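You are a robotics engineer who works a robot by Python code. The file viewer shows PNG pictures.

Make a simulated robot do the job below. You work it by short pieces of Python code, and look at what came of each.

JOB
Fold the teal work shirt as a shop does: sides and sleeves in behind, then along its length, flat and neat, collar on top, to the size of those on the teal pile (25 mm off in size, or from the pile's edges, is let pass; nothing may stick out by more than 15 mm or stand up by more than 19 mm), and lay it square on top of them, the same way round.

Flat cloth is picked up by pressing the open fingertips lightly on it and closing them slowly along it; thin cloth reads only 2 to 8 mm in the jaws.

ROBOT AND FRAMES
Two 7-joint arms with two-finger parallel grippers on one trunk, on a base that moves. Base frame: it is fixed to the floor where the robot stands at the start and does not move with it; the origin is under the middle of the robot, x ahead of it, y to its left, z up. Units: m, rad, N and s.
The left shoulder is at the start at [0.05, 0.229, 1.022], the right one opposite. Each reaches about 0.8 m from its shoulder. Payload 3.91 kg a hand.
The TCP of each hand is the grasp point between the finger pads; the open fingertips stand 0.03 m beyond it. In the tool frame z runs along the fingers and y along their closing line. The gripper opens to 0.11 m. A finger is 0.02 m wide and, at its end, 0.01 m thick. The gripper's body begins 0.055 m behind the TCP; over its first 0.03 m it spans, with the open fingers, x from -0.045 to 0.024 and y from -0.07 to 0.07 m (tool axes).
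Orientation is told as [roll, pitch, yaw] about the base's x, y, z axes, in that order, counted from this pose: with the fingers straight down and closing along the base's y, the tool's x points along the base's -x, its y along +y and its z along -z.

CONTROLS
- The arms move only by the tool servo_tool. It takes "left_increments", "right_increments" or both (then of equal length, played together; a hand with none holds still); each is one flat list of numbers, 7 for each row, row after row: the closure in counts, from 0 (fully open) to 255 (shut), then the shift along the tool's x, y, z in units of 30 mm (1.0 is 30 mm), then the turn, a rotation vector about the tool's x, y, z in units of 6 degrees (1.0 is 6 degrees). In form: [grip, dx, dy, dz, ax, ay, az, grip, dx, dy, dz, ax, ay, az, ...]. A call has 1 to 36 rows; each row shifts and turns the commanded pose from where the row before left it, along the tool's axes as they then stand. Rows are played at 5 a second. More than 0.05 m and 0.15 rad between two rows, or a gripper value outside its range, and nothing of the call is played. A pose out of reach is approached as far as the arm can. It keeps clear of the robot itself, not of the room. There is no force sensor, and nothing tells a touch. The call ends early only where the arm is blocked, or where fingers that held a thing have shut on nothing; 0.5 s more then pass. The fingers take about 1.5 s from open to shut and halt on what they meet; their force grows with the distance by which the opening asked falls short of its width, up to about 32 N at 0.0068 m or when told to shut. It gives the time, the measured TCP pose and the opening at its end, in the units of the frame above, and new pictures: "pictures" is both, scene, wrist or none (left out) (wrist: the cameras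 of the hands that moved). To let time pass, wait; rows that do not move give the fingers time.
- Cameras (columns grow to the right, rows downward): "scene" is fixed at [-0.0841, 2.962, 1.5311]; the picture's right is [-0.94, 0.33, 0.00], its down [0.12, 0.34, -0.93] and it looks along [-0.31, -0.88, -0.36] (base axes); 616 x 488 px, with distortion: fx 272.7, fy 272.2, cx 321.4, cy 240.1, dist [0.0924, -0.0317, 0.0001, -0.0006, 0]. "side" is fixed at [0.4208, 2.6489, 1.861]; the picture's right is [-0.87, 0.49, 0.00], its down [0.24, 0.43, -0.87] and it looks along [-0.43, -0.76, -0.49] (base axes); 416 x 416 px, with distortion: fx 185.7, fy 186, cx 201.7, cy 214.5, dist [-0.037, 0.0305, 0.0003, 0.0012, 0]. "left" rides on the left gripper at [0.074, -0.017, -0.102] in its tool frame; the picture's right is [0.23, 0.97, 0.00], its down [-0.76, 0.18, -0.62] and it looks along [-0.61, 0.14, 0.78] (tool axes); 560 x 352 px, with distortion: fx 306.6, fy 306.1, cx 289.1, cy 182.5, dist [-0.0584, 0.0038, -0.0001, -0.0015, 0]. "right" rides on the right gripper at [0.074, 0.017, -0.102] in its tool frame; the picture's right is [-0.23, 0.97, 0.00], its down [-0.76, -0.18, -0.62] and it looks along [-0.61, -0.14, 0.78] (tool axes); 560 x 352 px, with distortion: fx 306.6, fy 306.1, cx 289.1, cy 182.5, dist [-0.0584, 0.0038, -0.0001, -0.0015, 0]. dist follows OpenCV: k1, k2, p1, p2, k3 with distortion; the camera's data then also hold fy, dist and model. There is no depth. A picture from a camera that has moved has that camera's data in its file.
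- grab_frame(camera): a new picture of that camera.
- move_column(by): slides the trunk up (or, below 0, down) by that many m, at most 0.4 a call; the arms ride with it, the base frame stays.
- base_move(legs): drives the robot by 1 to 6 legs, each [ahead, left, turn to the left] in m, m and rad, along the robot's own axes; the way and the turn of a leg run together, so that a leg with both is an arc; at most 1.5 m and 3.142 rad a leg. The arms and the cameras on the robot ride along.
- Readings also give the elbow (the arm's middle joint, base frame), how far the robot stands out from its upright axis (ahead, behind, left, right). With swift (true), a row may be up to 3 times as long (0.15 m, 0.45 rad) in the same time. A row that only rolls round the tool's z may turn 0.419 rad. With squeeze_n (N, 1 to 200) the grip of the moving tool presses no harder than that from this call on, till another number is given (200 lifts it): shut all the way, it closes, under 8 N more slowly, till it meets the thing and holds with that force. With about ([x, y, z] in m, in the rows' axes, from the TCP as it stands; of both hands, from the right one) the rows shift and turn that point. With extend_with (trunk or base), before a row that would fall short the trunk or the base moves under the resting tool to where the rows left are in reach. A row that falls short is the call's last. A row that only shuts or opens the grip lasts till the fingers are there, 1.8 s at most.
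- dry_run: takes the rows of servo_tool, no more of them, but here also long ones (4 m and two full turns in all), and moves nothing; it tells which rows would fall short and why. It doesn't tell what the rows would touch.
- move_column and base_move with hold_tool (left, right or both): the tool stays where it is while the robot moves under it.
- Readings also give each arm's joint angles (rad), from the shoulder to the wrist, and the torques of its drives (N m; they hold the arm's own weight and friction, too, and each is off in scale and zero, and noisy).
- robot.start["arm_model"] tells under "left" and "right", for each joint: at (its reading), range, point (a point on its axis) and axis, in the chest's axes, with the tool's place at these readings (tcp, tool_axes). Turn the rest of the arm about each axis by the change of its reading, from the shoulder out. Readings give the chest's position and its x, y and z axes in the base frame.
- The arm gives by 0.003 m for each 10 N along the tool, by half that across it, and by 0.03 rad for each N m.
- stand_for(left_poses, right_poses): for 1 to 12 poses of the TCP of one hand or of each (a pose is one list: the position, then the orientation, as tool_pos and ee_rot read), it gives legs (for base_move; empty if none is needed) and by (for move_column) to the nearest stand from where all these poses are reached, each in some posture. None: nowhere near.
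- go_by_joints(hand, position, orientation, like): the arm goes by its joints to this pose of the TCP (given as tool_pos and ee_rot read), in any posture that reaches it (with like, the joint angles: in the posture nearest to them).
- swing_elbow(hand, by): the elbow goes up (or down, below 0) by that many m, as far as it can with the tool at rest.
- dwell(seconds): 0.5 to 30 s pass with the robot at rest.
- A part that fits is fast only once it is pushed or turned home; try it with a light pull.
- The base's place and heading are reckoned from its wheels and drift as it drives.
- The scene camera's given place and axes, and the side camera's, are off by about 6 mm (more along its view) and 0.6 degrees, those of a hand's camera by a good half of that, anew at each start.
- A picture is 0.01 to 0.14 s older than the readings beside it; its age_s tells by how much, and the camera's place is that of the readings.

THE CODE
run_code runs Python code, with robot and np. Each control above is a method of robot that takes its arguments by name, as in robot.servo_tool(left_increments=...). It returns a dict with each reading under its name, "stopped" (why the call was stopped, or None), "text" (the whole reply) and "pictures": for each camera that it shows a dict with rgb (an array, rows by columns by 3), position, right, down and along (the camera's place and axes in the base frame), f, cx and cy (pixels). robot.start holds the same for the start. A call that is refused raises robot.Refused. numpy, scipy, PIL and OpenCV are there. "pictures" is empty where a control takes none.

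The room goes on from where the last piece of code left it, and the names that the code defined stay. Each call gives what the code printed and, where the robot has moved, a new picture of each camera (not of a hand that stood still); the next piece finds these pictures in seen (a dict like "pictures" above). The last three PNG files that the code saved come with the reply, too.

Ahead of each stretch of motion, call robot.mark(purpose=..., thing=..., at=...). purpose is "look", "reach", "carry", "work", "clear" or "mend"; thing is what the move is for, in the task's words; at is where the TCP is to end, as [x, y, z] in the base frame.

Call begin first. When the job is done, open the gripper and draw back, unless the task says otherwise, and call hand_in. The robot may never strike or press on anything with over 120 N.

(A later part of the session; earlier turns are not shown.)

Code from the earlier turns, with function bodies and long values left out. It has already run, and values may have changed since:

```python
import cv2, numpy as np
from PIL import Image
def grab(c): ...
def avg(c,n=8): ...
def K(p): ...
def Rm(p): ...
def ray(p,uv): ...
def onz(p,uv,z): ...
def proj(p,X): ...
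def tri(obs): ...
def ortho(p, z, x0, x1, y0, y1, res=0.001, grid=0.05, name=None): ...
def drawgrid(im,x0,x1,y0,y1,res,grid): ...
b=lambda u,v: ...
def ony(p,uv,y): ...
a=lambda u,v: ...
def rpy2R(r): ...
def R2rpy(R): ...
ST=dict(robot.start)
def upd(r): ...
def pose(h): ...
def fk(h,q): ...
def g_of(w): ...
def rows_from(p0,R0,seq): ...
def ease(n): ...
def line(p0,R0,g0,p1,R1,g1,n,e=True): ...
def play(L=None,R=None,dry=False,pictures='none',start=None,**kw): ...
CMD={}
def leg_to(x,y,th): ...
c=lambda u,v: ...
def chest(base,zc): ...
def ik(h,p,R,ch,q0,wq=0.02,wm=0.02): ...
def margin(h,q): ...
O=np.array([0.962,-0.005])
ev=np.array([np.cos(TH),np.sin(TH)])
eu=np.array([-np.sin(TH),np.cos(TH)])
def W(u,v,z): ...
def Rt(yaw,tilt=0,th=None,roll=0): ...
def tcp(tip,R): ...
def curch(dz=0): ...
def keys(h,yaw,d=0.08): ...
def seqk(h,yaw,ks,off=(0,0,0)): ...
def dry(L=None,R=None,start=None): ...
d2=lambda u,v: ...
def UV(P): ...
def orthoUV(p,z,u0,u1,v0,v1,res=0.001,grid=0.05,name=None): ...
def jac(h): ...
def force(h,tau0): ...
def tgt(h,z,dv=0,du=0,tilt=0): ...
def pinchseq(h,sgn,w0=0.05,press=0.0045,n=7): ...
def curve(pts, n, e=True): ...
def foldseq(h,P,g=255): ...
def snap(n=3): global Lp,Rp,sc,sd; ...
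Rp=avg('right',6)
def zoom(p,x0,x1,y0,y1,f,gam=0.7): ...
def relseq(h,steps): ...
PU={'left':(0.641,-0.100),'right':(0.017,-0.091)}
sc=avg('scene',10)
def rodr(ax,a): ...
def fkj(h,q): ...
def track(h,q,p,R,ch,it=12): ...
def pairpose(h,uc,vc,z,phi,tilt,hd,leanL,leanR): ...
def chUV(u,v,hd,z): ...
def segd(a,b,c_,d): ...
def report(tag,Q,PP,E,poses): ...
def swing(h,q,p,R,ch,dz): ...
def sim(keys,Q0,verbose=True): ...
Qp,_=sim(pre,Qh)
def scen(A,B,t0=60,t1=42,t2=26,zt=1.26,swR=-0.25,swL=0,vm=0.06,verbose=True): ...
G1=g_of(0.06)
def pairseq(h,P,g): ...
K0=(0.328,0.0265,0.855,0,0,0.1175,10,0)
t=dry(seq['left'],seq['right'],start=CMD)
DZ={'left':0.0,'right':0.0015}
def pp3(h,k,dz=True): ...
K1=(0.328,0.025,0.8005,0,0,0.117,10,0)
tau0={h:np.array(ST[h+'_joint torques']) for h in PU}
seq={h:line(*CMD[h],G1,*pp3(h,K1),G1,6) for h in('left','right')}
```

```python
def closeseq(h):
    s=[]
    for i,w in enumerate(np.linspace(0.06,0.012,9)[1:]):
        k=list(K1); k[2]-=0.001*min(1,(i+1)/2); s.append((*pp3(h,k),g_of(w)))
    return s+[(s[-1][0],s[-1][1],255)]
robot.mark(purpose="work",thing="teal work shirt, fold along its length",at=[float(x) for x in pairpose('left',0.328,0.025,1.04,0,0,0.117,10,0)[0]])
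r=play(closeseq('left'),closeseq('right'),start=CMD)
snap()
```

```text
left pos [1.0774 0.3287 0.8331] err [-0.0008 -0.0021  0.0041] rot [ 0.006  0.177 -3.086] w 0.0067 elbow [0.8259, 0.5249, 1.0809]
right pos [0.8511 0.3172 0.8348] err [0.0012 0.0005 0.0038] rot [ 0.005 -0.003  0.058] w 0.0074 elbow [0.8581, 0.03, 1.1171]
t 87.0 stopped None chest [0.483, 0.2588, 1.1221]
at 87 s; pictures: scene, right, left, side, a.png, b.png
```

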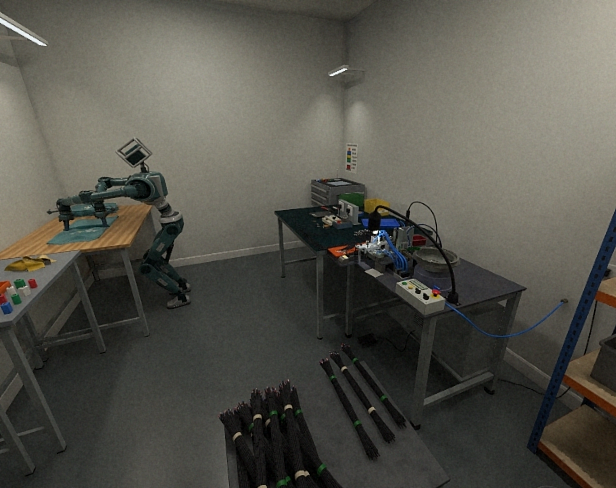

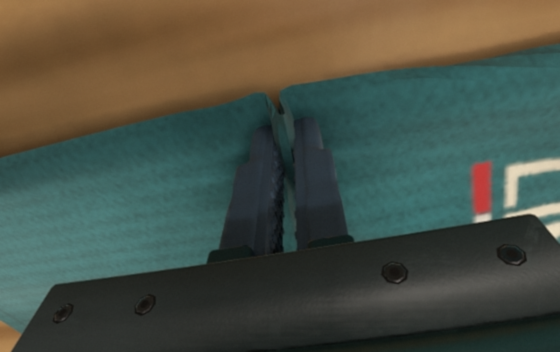

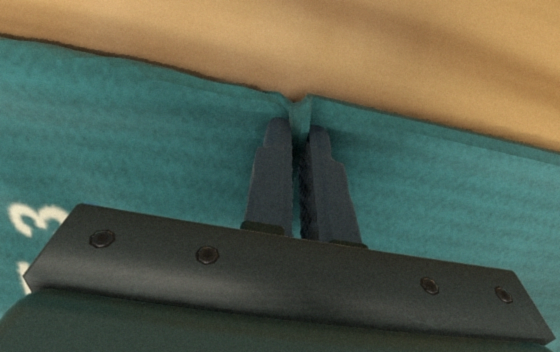

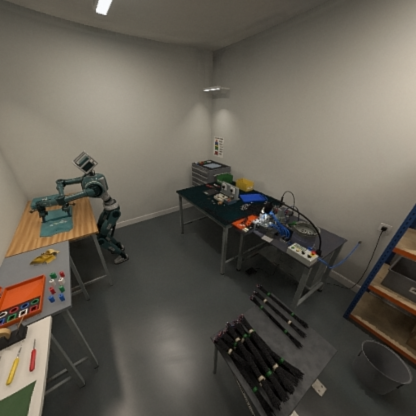

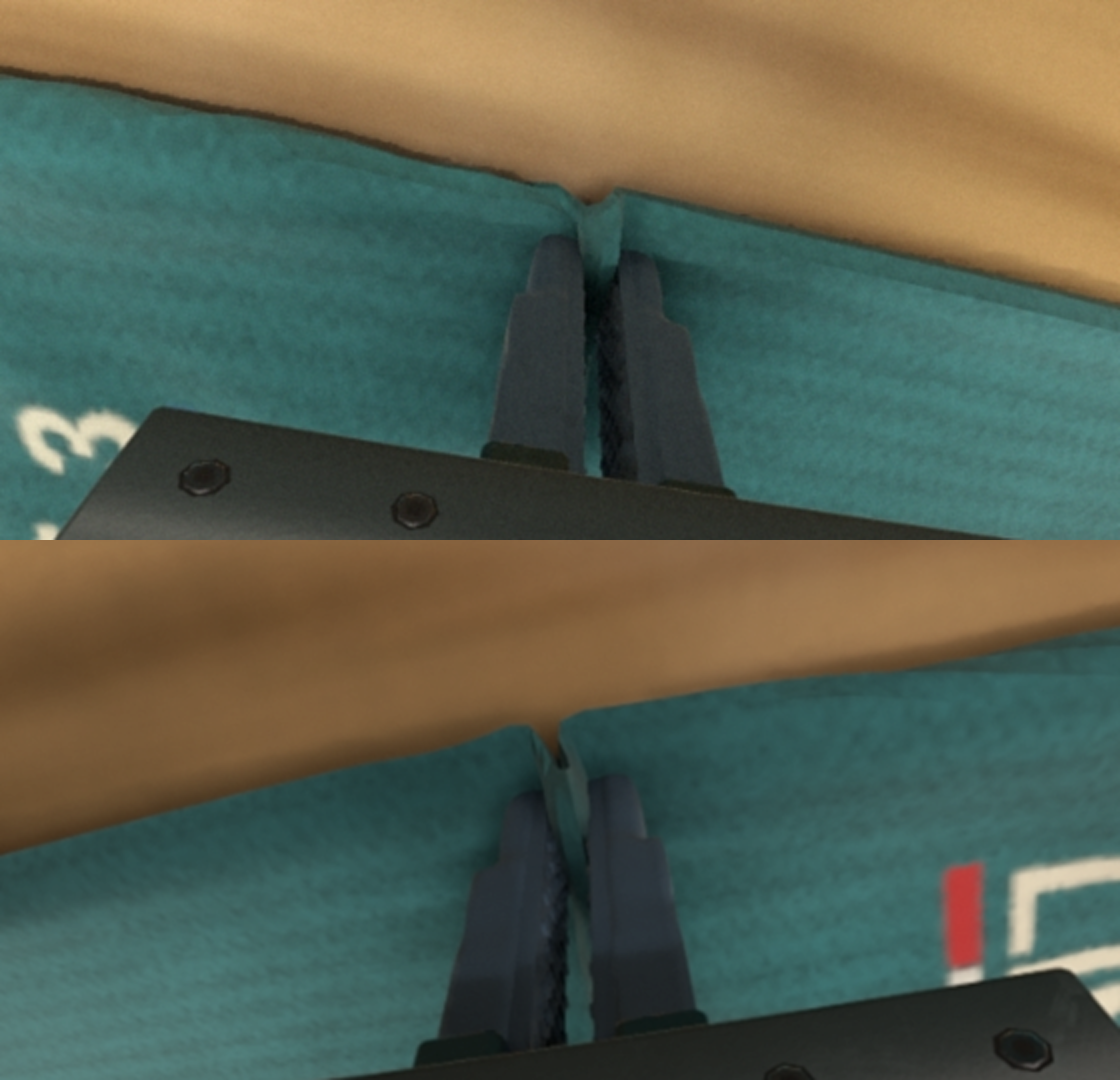

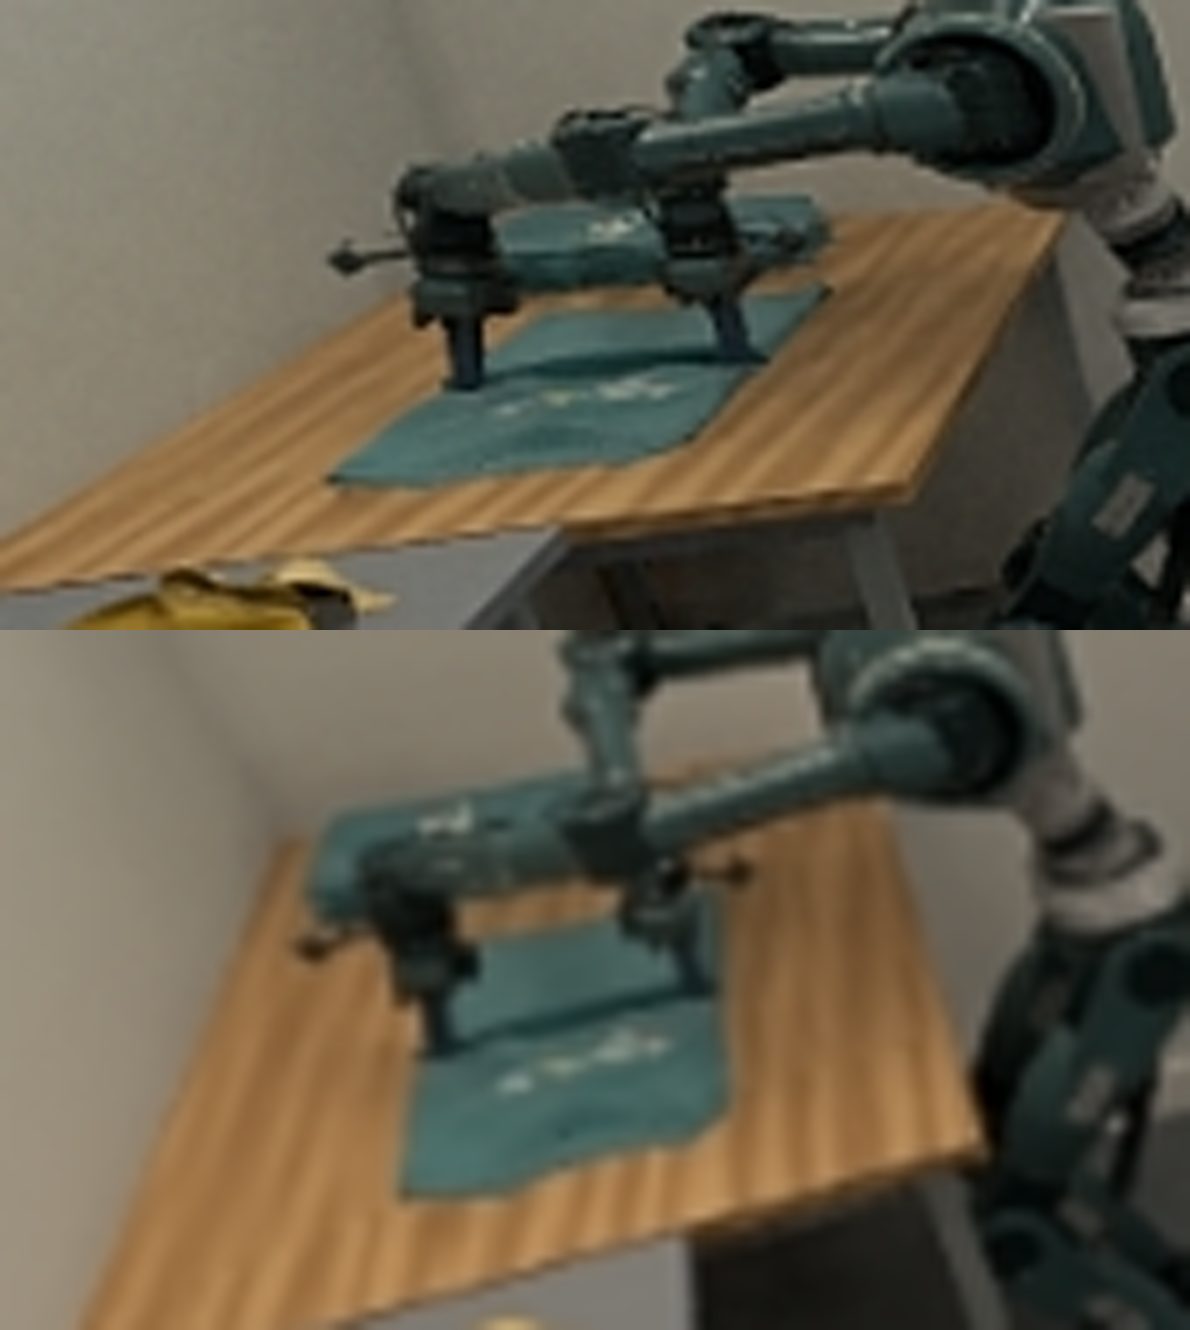

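```python
def kline(k0,k1,n):
    k0=np.array(k0,float);k1=np.array(k1,float); return [k0+(k1-k0)*t for t in ease(n)]
def kseq(h,Ks,g=255): return [(*pp3(h,k),g) for k in Ks]
Kc=(0.328,0.025,0.7995,0,0,0.117,10,0)
K2=(0.328,0.025,1.04,0,0,0.119,10,0)
Ks=kline(Kc,K2,13)
t=dry(kseq('left',Ks),kseq('right',Ks),start=CMD); print(t)
r=play(kseq('left',Ks),kseq('right',Ks),start=CMD)
def snap(n=2,box=(0,170,150,265),box2=(0,119,160,250)):
    global Lp,Rp,sc,sd
    Lp=avg('left',2);Rp=avg('right',2);sc=avg('scene',n*2);sd=avg('side',n*2)
    Image.fromarray(np.vstack([cv2.resize(p['rgb'][:270],None,fx=2,fy=2,interpolation=cv2.INTER_CUBIC) for p in (Lp,Rp)])).save('a.png')
    A=zoom(sc,*box,7,0.85); B=zoom(sd,*box2,10,0.85); w=min(A.shape[1],B.shape[1])
    Image.fromarray(np.vstack([A[:,:w],B[:,:w]])).save('b.png')
snap()
```

```text
every row is in reach
left pos [1.0798 0.3305 1.0698] err [-0.0004 -0.0005  0.0003] rot [ 0.     0.171 -3.086] w 0.0065 elbow [0.821, 0.5171, 1.1972]
right pos [0.8488 0.3164 1.0712] err [ 0.0009 -0.0001 -0.0003] rot [0.004 0.002 0.057] w 0.0074 elbow [0.8348, 0.016, 1.2389]
t 90.0 stopped None chest [0.4842, 0.2591, 1.1223]
at 91 s; pictures: scene, right, left, side, a.png, b.png
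```

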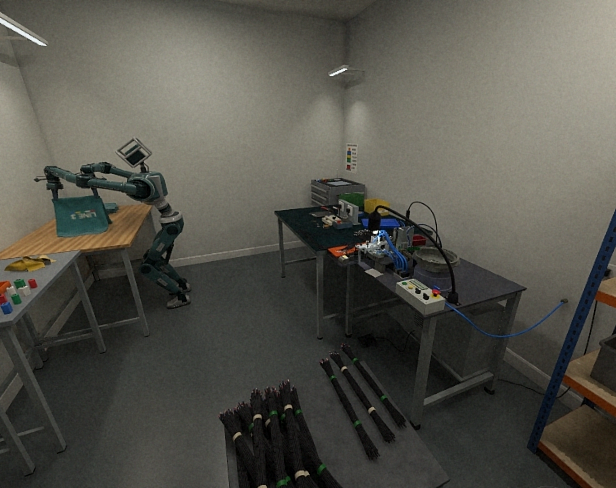

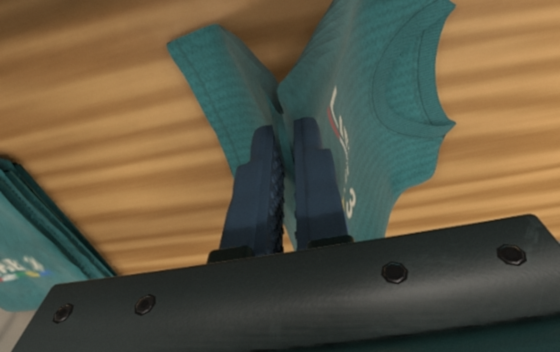

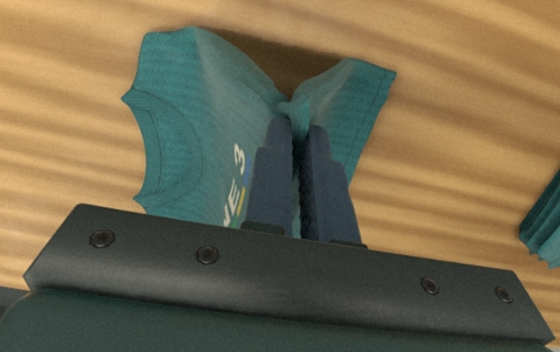

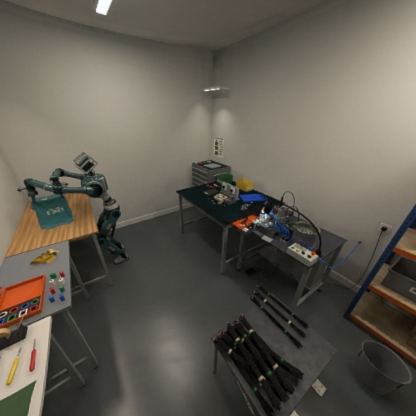

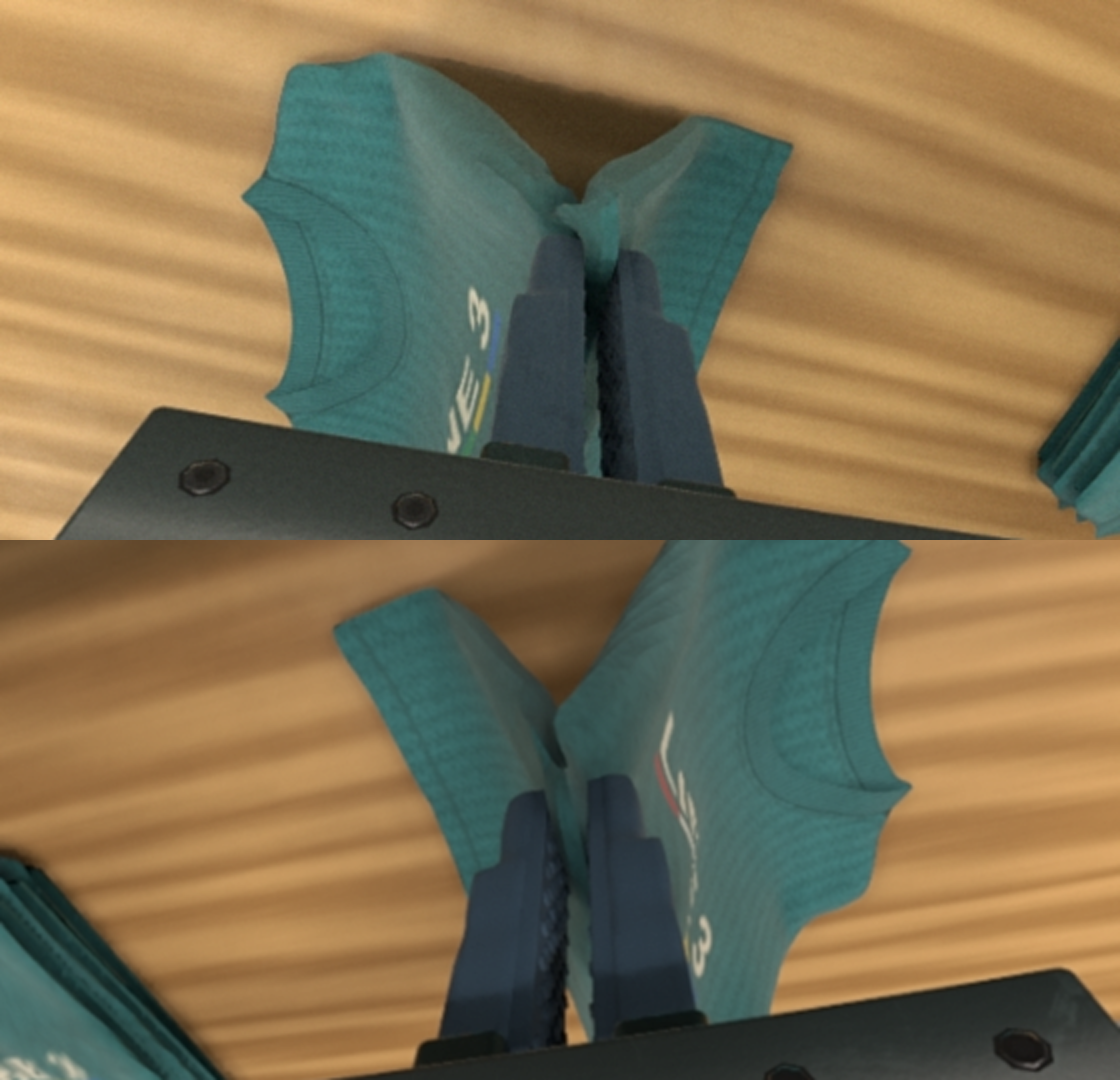

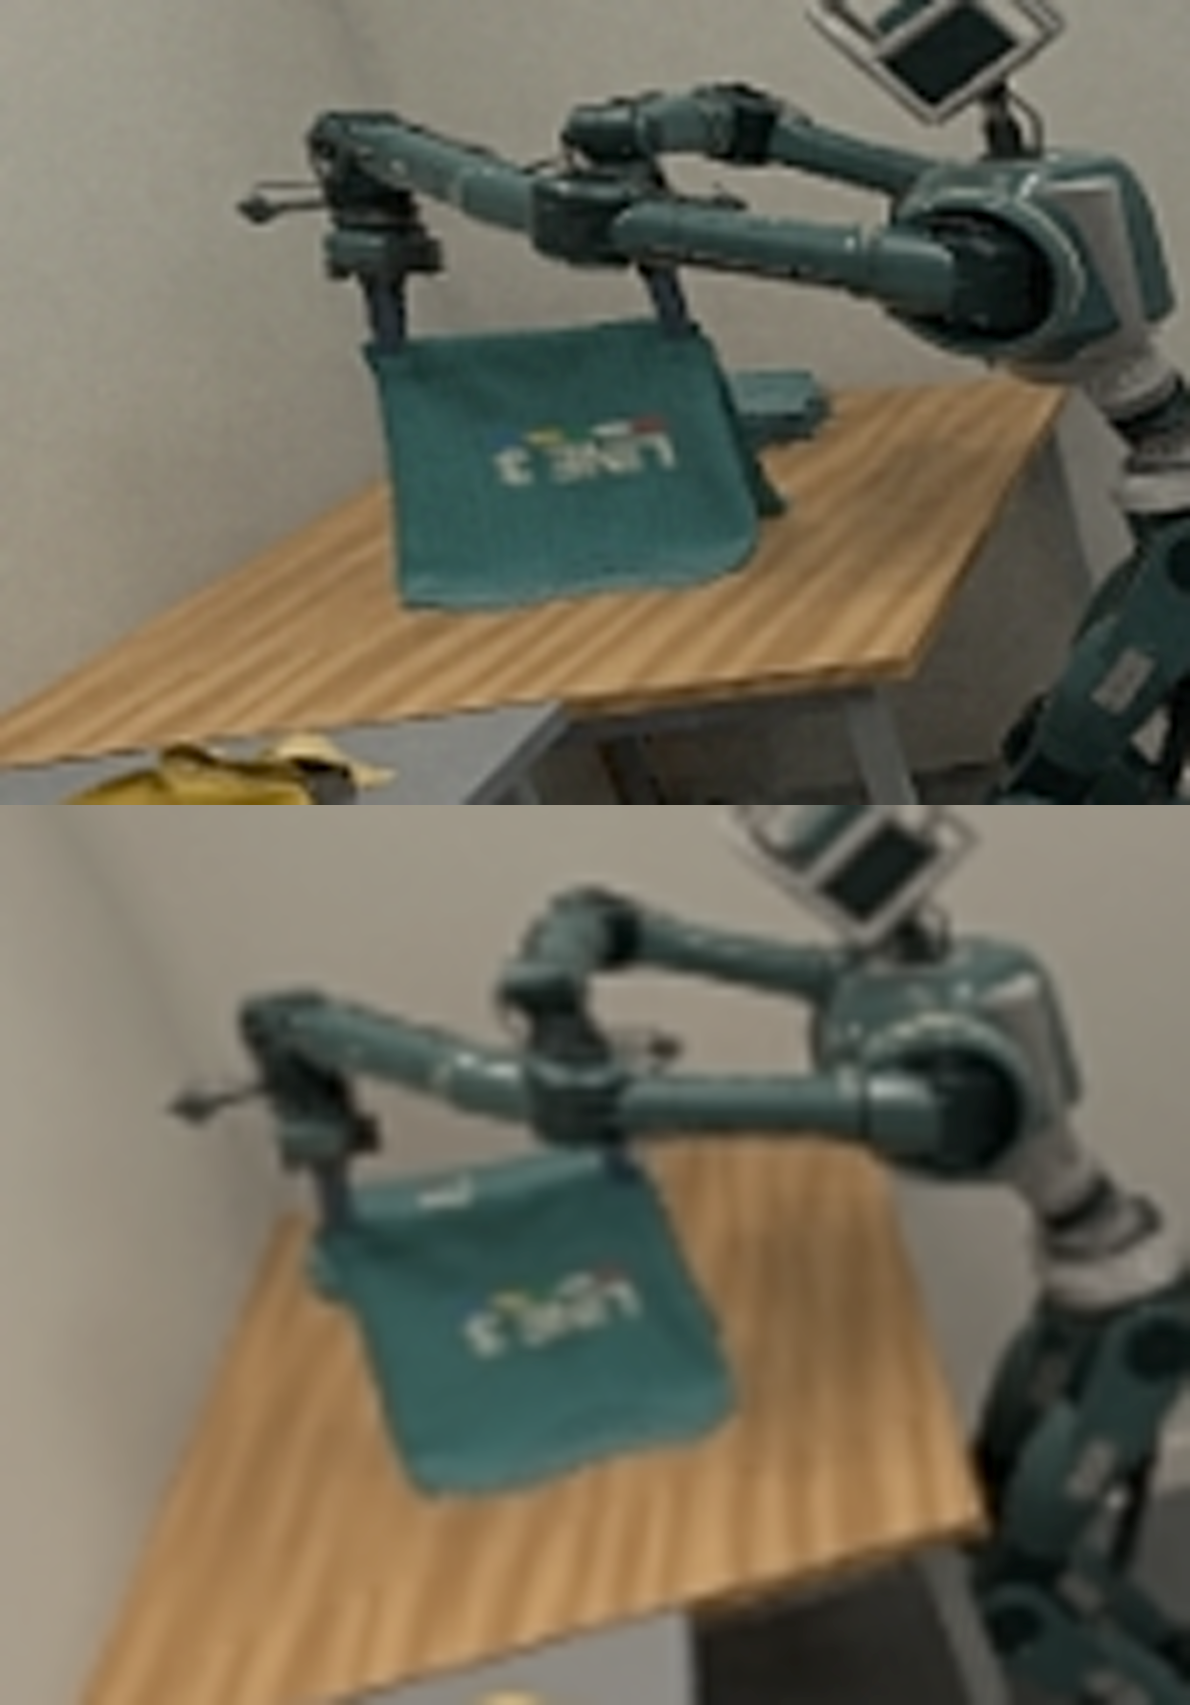

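```python
H1=(Lp,Rp)
A=orthoUV(Lp,0.805,0.1,0.62,-0.2,0.25,res=0.0008,grid=0.02);B=orthoUV(Rp,0.808,0.1,0.62,-0.2,0.25,res=0.0008,grid=0.02)
Image.fromarray(np.hstack([A,B])).save('c.png')
z0=ST['chest position'][2]
r=upd(robot.move_column(by=0.138)); print(r['text'])
snap(box=(0,170,130,265),box2=(0,119,145,250))
```

```text
t: 94.0
left_tool_pos: [1.0807, 0.3306, 1.1891]
left_ee_rot: [-0.002, 0.171, -3.086]
left_grip_width: 0.0065
left_joint angles: [1.827, 0.086, -1.569, 0.881, 1.63, -1.632, -2.349]
left_joint torques: [14.94, 0.5, 3.99, -1.13, -0.07, 0.1, -0.09]
left_elbow: [0.8201, 0.515, 1.3191]
right_tool_pos: [0.8491, 0.3165, 1.1908]
right_ee_rot: [0.004, 0.002, 0.057]
right_grip_width: 0.0074
right_joint angles: [1.962, 0.175, -1.545, 1.682, 1.967, -1.616, 1.525]
right_joint torques: [13.4, 1.63, 5.92, -1.38, 0.04, -0.04, -0.03]
right_elbow: [0.8349, 0.016, 1.359]
trunk travel left (down, up): [-0.462, 0.041]
robot x, y, heading: [0.4875, 0.2619, 0.063]
stands out: [0.68, 0.3, 0.3, 0.31]
chest position: [0.4843, 0.259, 1.2408]
chest axes: [[0.9982, 0.0602, -0.0001], [-0.0602, 0.9982, 0.0], [0.0001, 0.0, 1.0]]
stopped: the arm was blocked (the scanner: something stands in the trunk's way); the commanded pose is now the measured one
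at 95 s; pictures: scene, right, left, side, c.png, a.png, b.png
```

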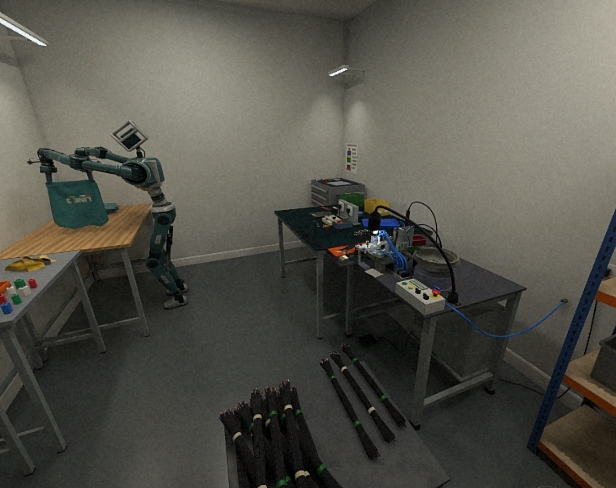

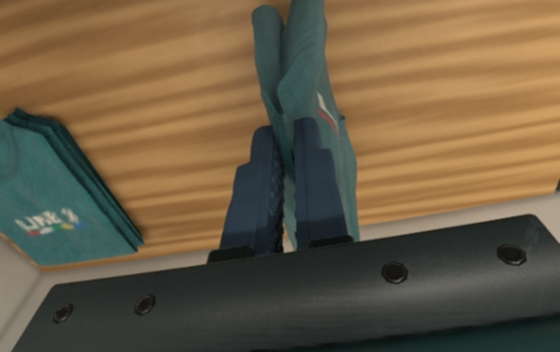

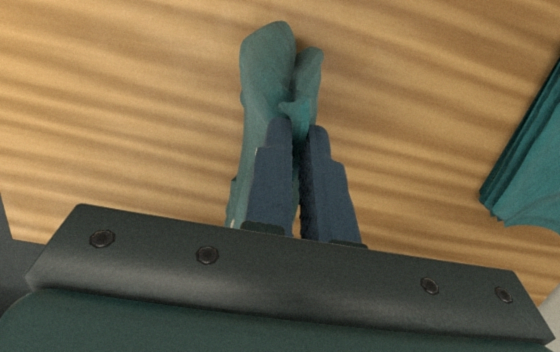

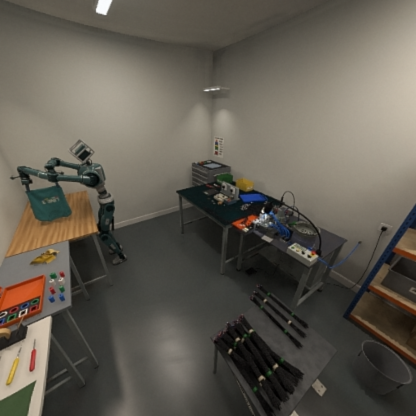

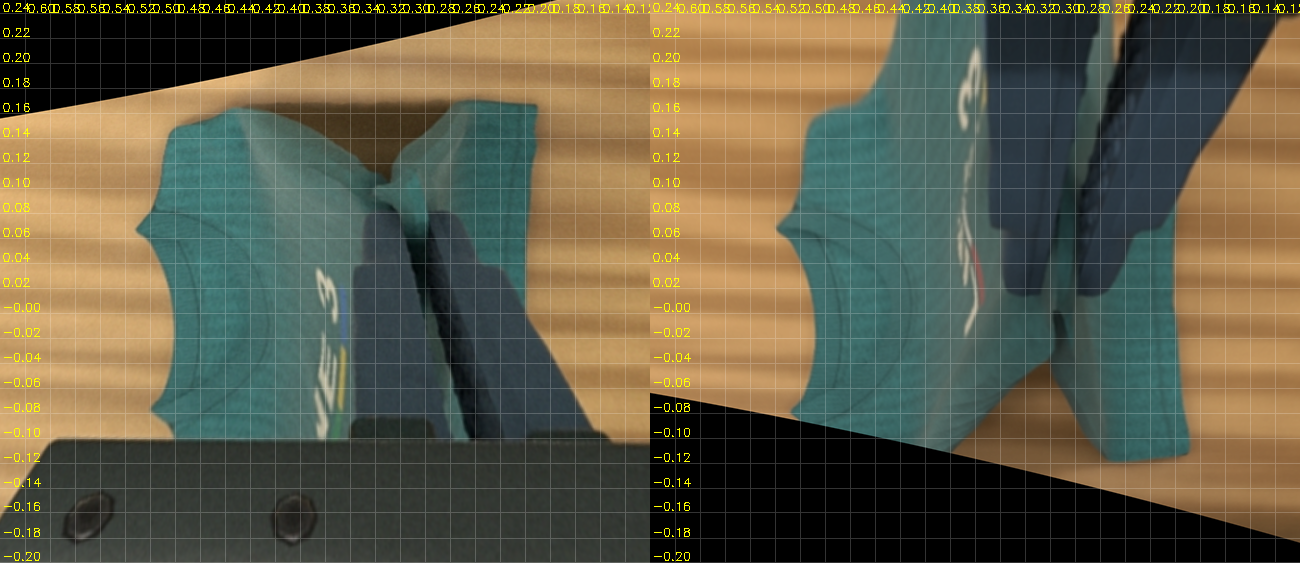

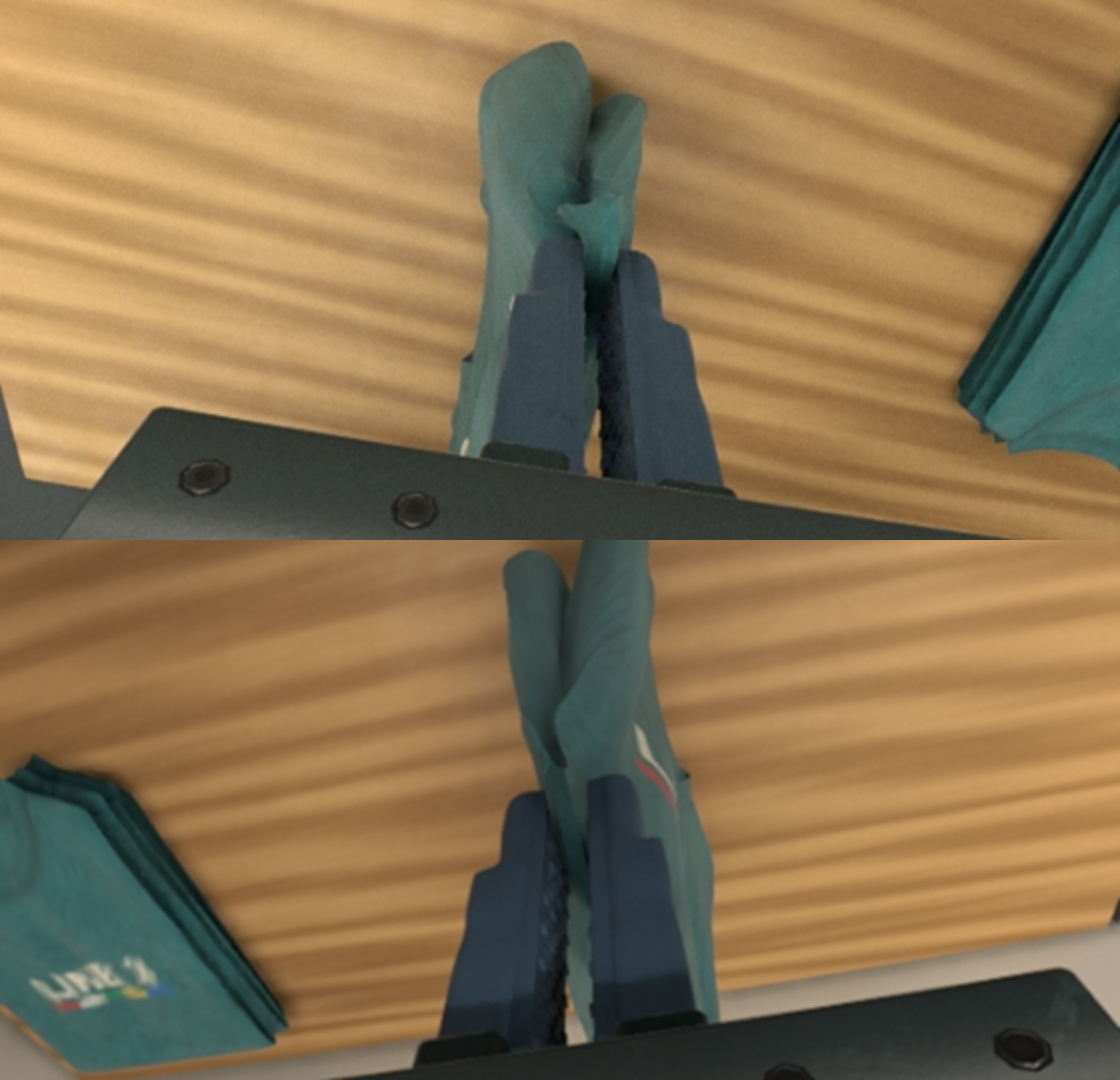

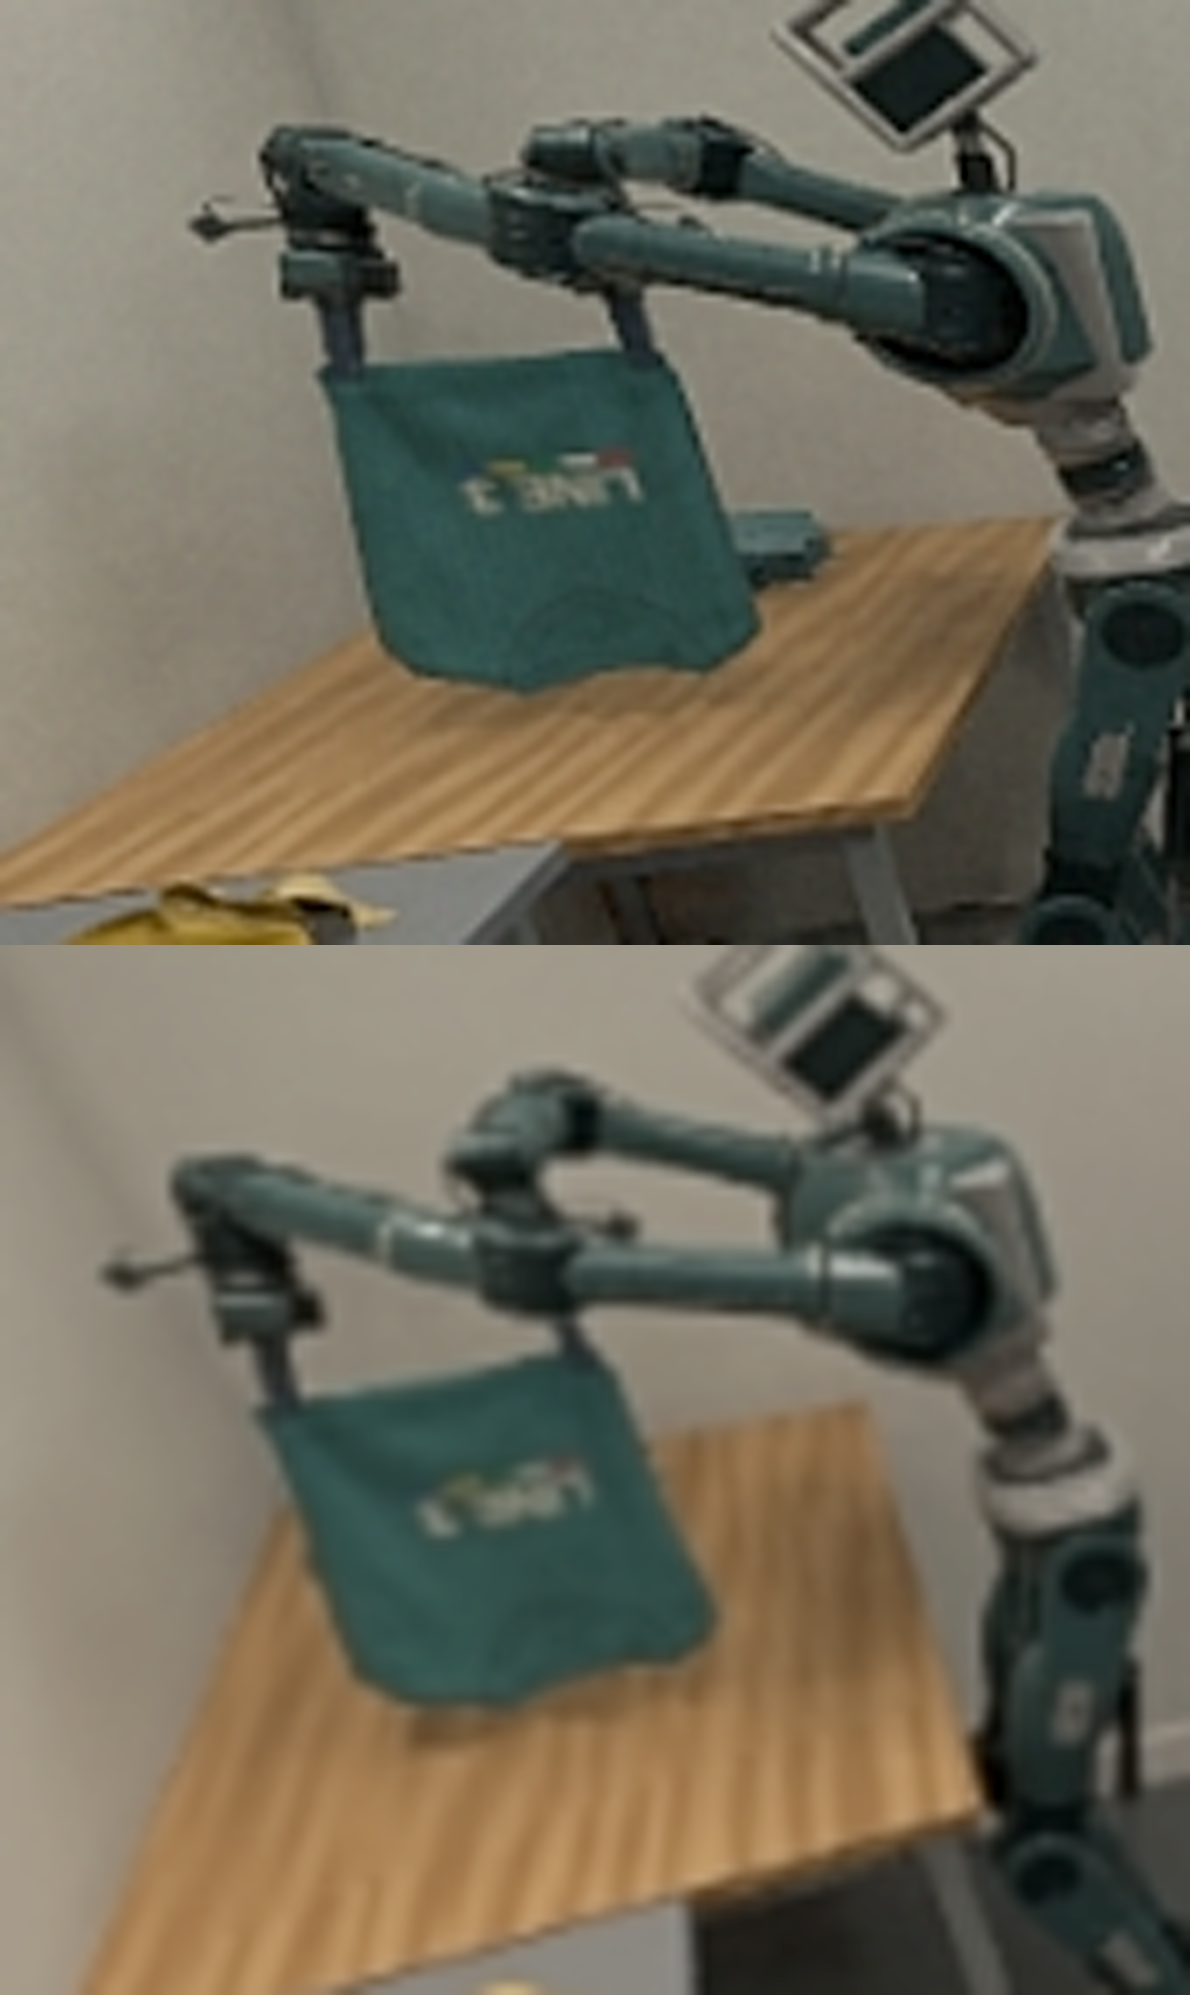

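```python
for h in PU: CMD[h]=pose(h)
H2=(Lp,Rp)
sc=avg('scene',12); sd=avg('side',12)
def vplane(p,u,v0,v1,z0,z1,res=0.0008):
    zs=np.arange(z1,z0,-res); vs=np.arange(v1,v0,-res); Zg,Vg=np.meshgrid(zs,vs,indexing='ij')
    XY=O+u*eu+Vg.reshape(-1,1)*ev
    uv=proj(p,np.c_[XY,Zg.ravel()]).astype(np.float32)
    im=cv2.remap(p['rgb'],uv[:,0].reshape(Vg.shape),uv[:,1].reshape(Vg.shape),cv2.INTER_CUBIC)
    return drawgrid(im,z0,z1,v0,v1,res,0.04)
Image.fromarray(np.hstack([vplane(sc,0.34,-0.24,0.28,0.74,1.26),vplane(sd,0.34,-0.24,0.28,0.74,1.26)])).save('a.png')
Lp=avg('left',5);Rp=avg('right',5)
Image.fromarray(np.hstack([zoom(Lp,200,380,0,240,4),zoom(Rp,210,390,0,240,4)])).save('b.png')
for h in PU: print(h,UV([pose(h)[0]+0.03*pose(h)[1][:,2]]))
print(UV([Lp['position'],Rp['position']]))
for n,p,uv in(('L collar',Lp,(280,21)),('L collar2',Lp,(243,45)),('L hem',Lp,(313,47)),('R hem',Rp,(264,5)),('R collar',Rp,(305,0))):
    print(n,[np.round(UV(onz(p,[uv],z))[0],3).tolist() for z in(0.85,0.92,1.0)])
```

```text
left [[0.3276 0.1444 1.1595]]
right [[ 0.328  -0.0928  1.1608]]
[[ 0.344   0.1945  1.3026]
 [ 0.3448 -0.1656  1.2928]]
L collar [[0.338, 0.189, 0.85], [0.339, 0.19, 0.92], [0.34, 0.191, 1.0]]
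L collar2 [[0.381, 0.149, 0.85], [0.375, 0.156, 0.92], [0.368, 0.164, 1.0]]
L hem [[0.287, 0.167, 0.85], [0.296, 0.172, 0.92], [0.306, 0.176, 1.0]]
R hem [[0.301, -0.114, 0.85], [0.308, -0.122, 0.92], [0.316, -0.132, 1.0]]
R collar [[0.353, -0.108, 0.85], [0.352, -0.117, 0.92], [0.35, -0.127, 1.0]]
at 95 s; pictures: a.png, b.png
```

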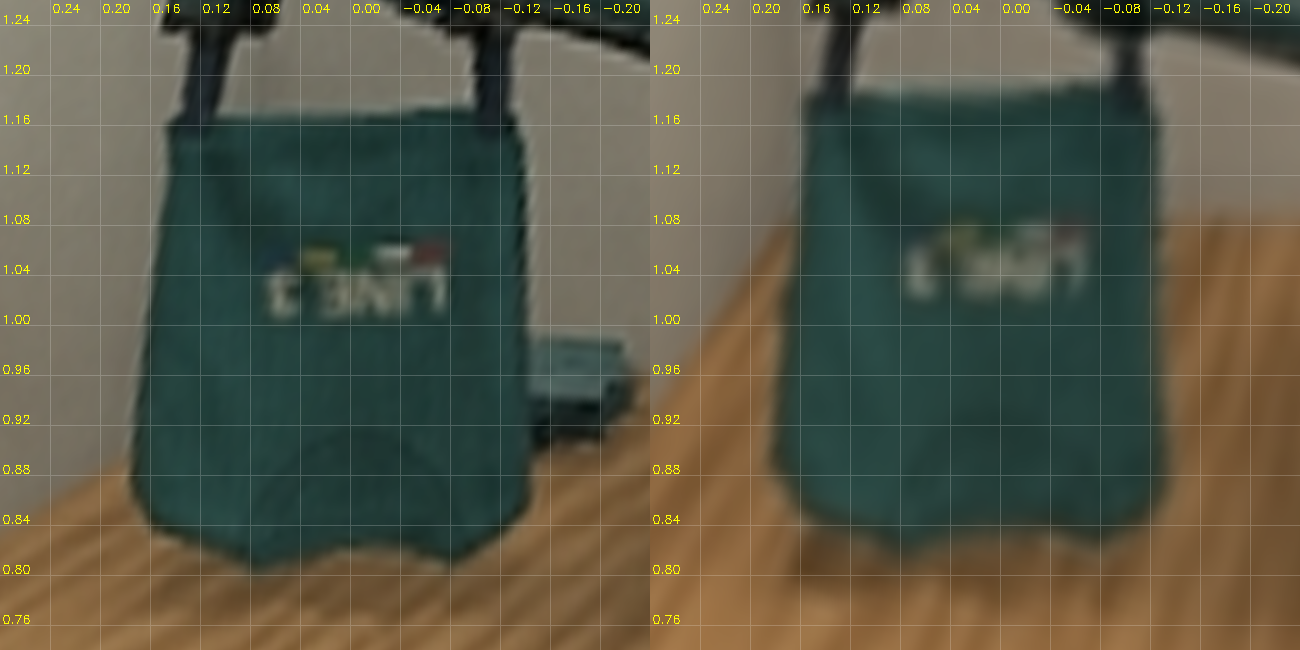

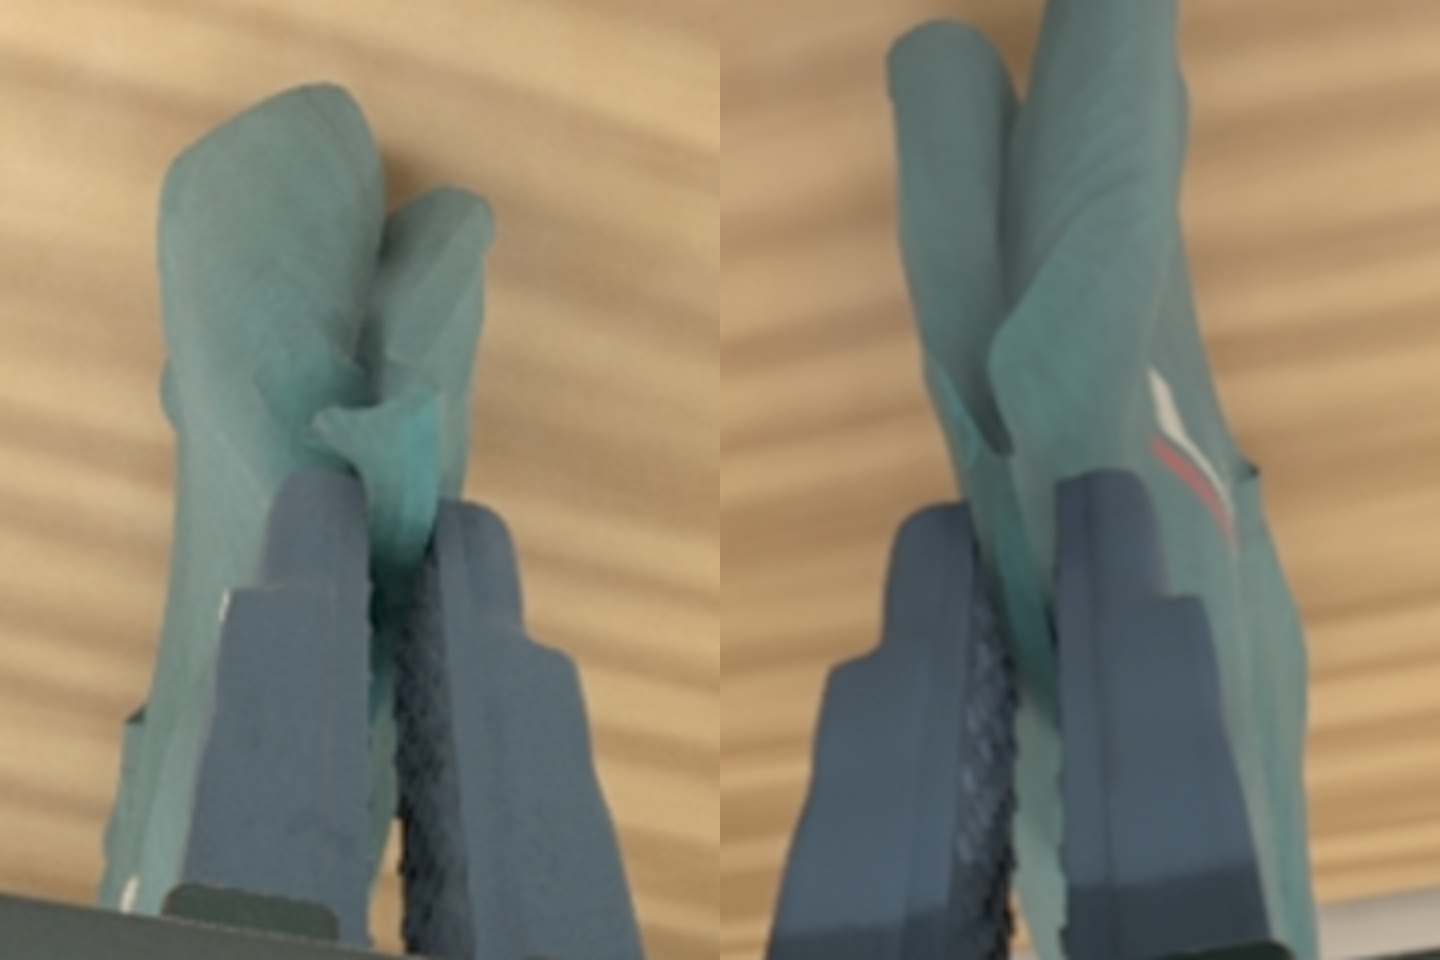

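```python
Kc=(0.328,0.0258,1.1595,0,0,0.1187,10,0)
K3=(0.285,0.04,1.20,45,14,0.121,-18,0)
Ks=kline(Kc,K3,13)
t=dry(kseq('left',Ks),kseq('right',Ks),start=CMD); print(t)
def hangview(k,du=0.012):
    ph=np.radians(k[3]); a=np.sin(ph)*eu+np.cos(ph)*ev; nrm=np.cos(ph)*eu-np.sin(ph)*ev; C=O+k[0]*eu+k[1]*ev+du*nrm
    out=[]
    for p in(sc,sd):
        res=0.0008; zs=np.arange(k[2]+0.08,k[2]-0.42,-res); vs=np.arange(0.26,-0.26,-res); Zg,Vg=np.meshgrid(zs,vs,indexing='ij')
        uv=proj(p,np.c_[C+Vg.reshape(-1,1)*a,Zg.ravel()]).astype(np.float32)
        im=cv2.remap(p['rgb'],uv[:,0].reshape(Vg.shape),uv[:,1].reshape(Vg.shape),cv2.INTER_CUBIC); im=(255*(im/255.)**0.75).astype(np.uint8)
        out.append(drawgrid(im,-0.42,0.08,-0.26,0.26,res,0.04))
    return np.hstack(out)
def loc(k,P):
    ph=np.radians(k[3]); a=np.sin(ph)*eu+np.cos(ph)*ev; nrm=np.cos(ph)*eu-np.sin(ph)*ev; C=O+k[0]*eu+k[1]*ev
    P=np.atleast_2d(P); return np.c_[(P[:,:2]-C)@a,(P[:,:2]-C)@nrm,P[:,2]-k[2]]
def hangtop(k,dz=-0.28):
    ph=np.radians(k[3]); a=np.sin(ph)*eu+np.cos(ph)*ev; nrm=np.cos(ph)*eu-np.sin(ph)*ev; C=O+k[0]*eu+k[1]*ev; out=[]
    for p in(Lp,Rp):
        res=0.0005; ns=np.arange(0.12,-0.12,-res); vs=np.arange(0.24,-0.24,-res); Ng,Vg=np.meshgrid(ns,vs,indexing='ij')
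        uv=proj(p,np.c_[C+Vg.reshape(-1,1)*a+Ng.reshape(-1,1)*nrm,np.full(Vg.size,k[2]+dz)]).astype(np.float32)
        im=cv2.remap(p['rgb'],uv[:,0].reshape(Vg.shape),uv[:,1].reshape(Vg.shape),cv2.INTER_CUBIC)
        out.append(drawgrid(im,-0.12,0.12,-0.24,0.24,res,0.02))
    return np.vstack(out)
HV0=hangview(Kc); HT0=hangtop(Kc)
if t.startswith('every'):
    robot.mark(purpose="carry",thing="teal work shirt",at=[float(x) for x in W(-0.135,0.255,0.895)])
    r=play(kseq('left',Ks),kseq('right',Ks),start=CMD); print(ST['left_joint angles'],ST['right_joint angles'])
    Lp=avg('left',3);Rp=avg('right',3);sc=avg('scene',8);sd=avg('side',8)
    Image.fromarray(np.vstack([HV0,hangview(K3)])).save('a.png')
    Image.fromarray(np.hstack([HT0,hangtop(K3)])).save('b.png')
```

```text
every row is in reach
left pos [1.0642 0.3844 1.2281] err [-0.0011  0.0003  0.0004] rot [ 0.255 -0.307 -2.365] w 0.0062 elbow [0.812, 0.5769, 1.306]
right pos [0.8994 0.1966 1.2319] err [0.0007 0.0006 0.0013] rot [-0.251  0.003  0.85 ] w 0.0072 elbow [0.8041, -0.0649, 1.3879]
t 97.7 stopped None chest [0.4842, 0.2591, 1.2431]
[1.766, 0.284, -1.347, 0.834, 1.89, -1.723, -1.735] [2.1, 0.44, -1.621, 1.803, 1.866, -1.77, 0.55]
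at 99 s; pictures: scene, right, left, side, a.png, b.png
```

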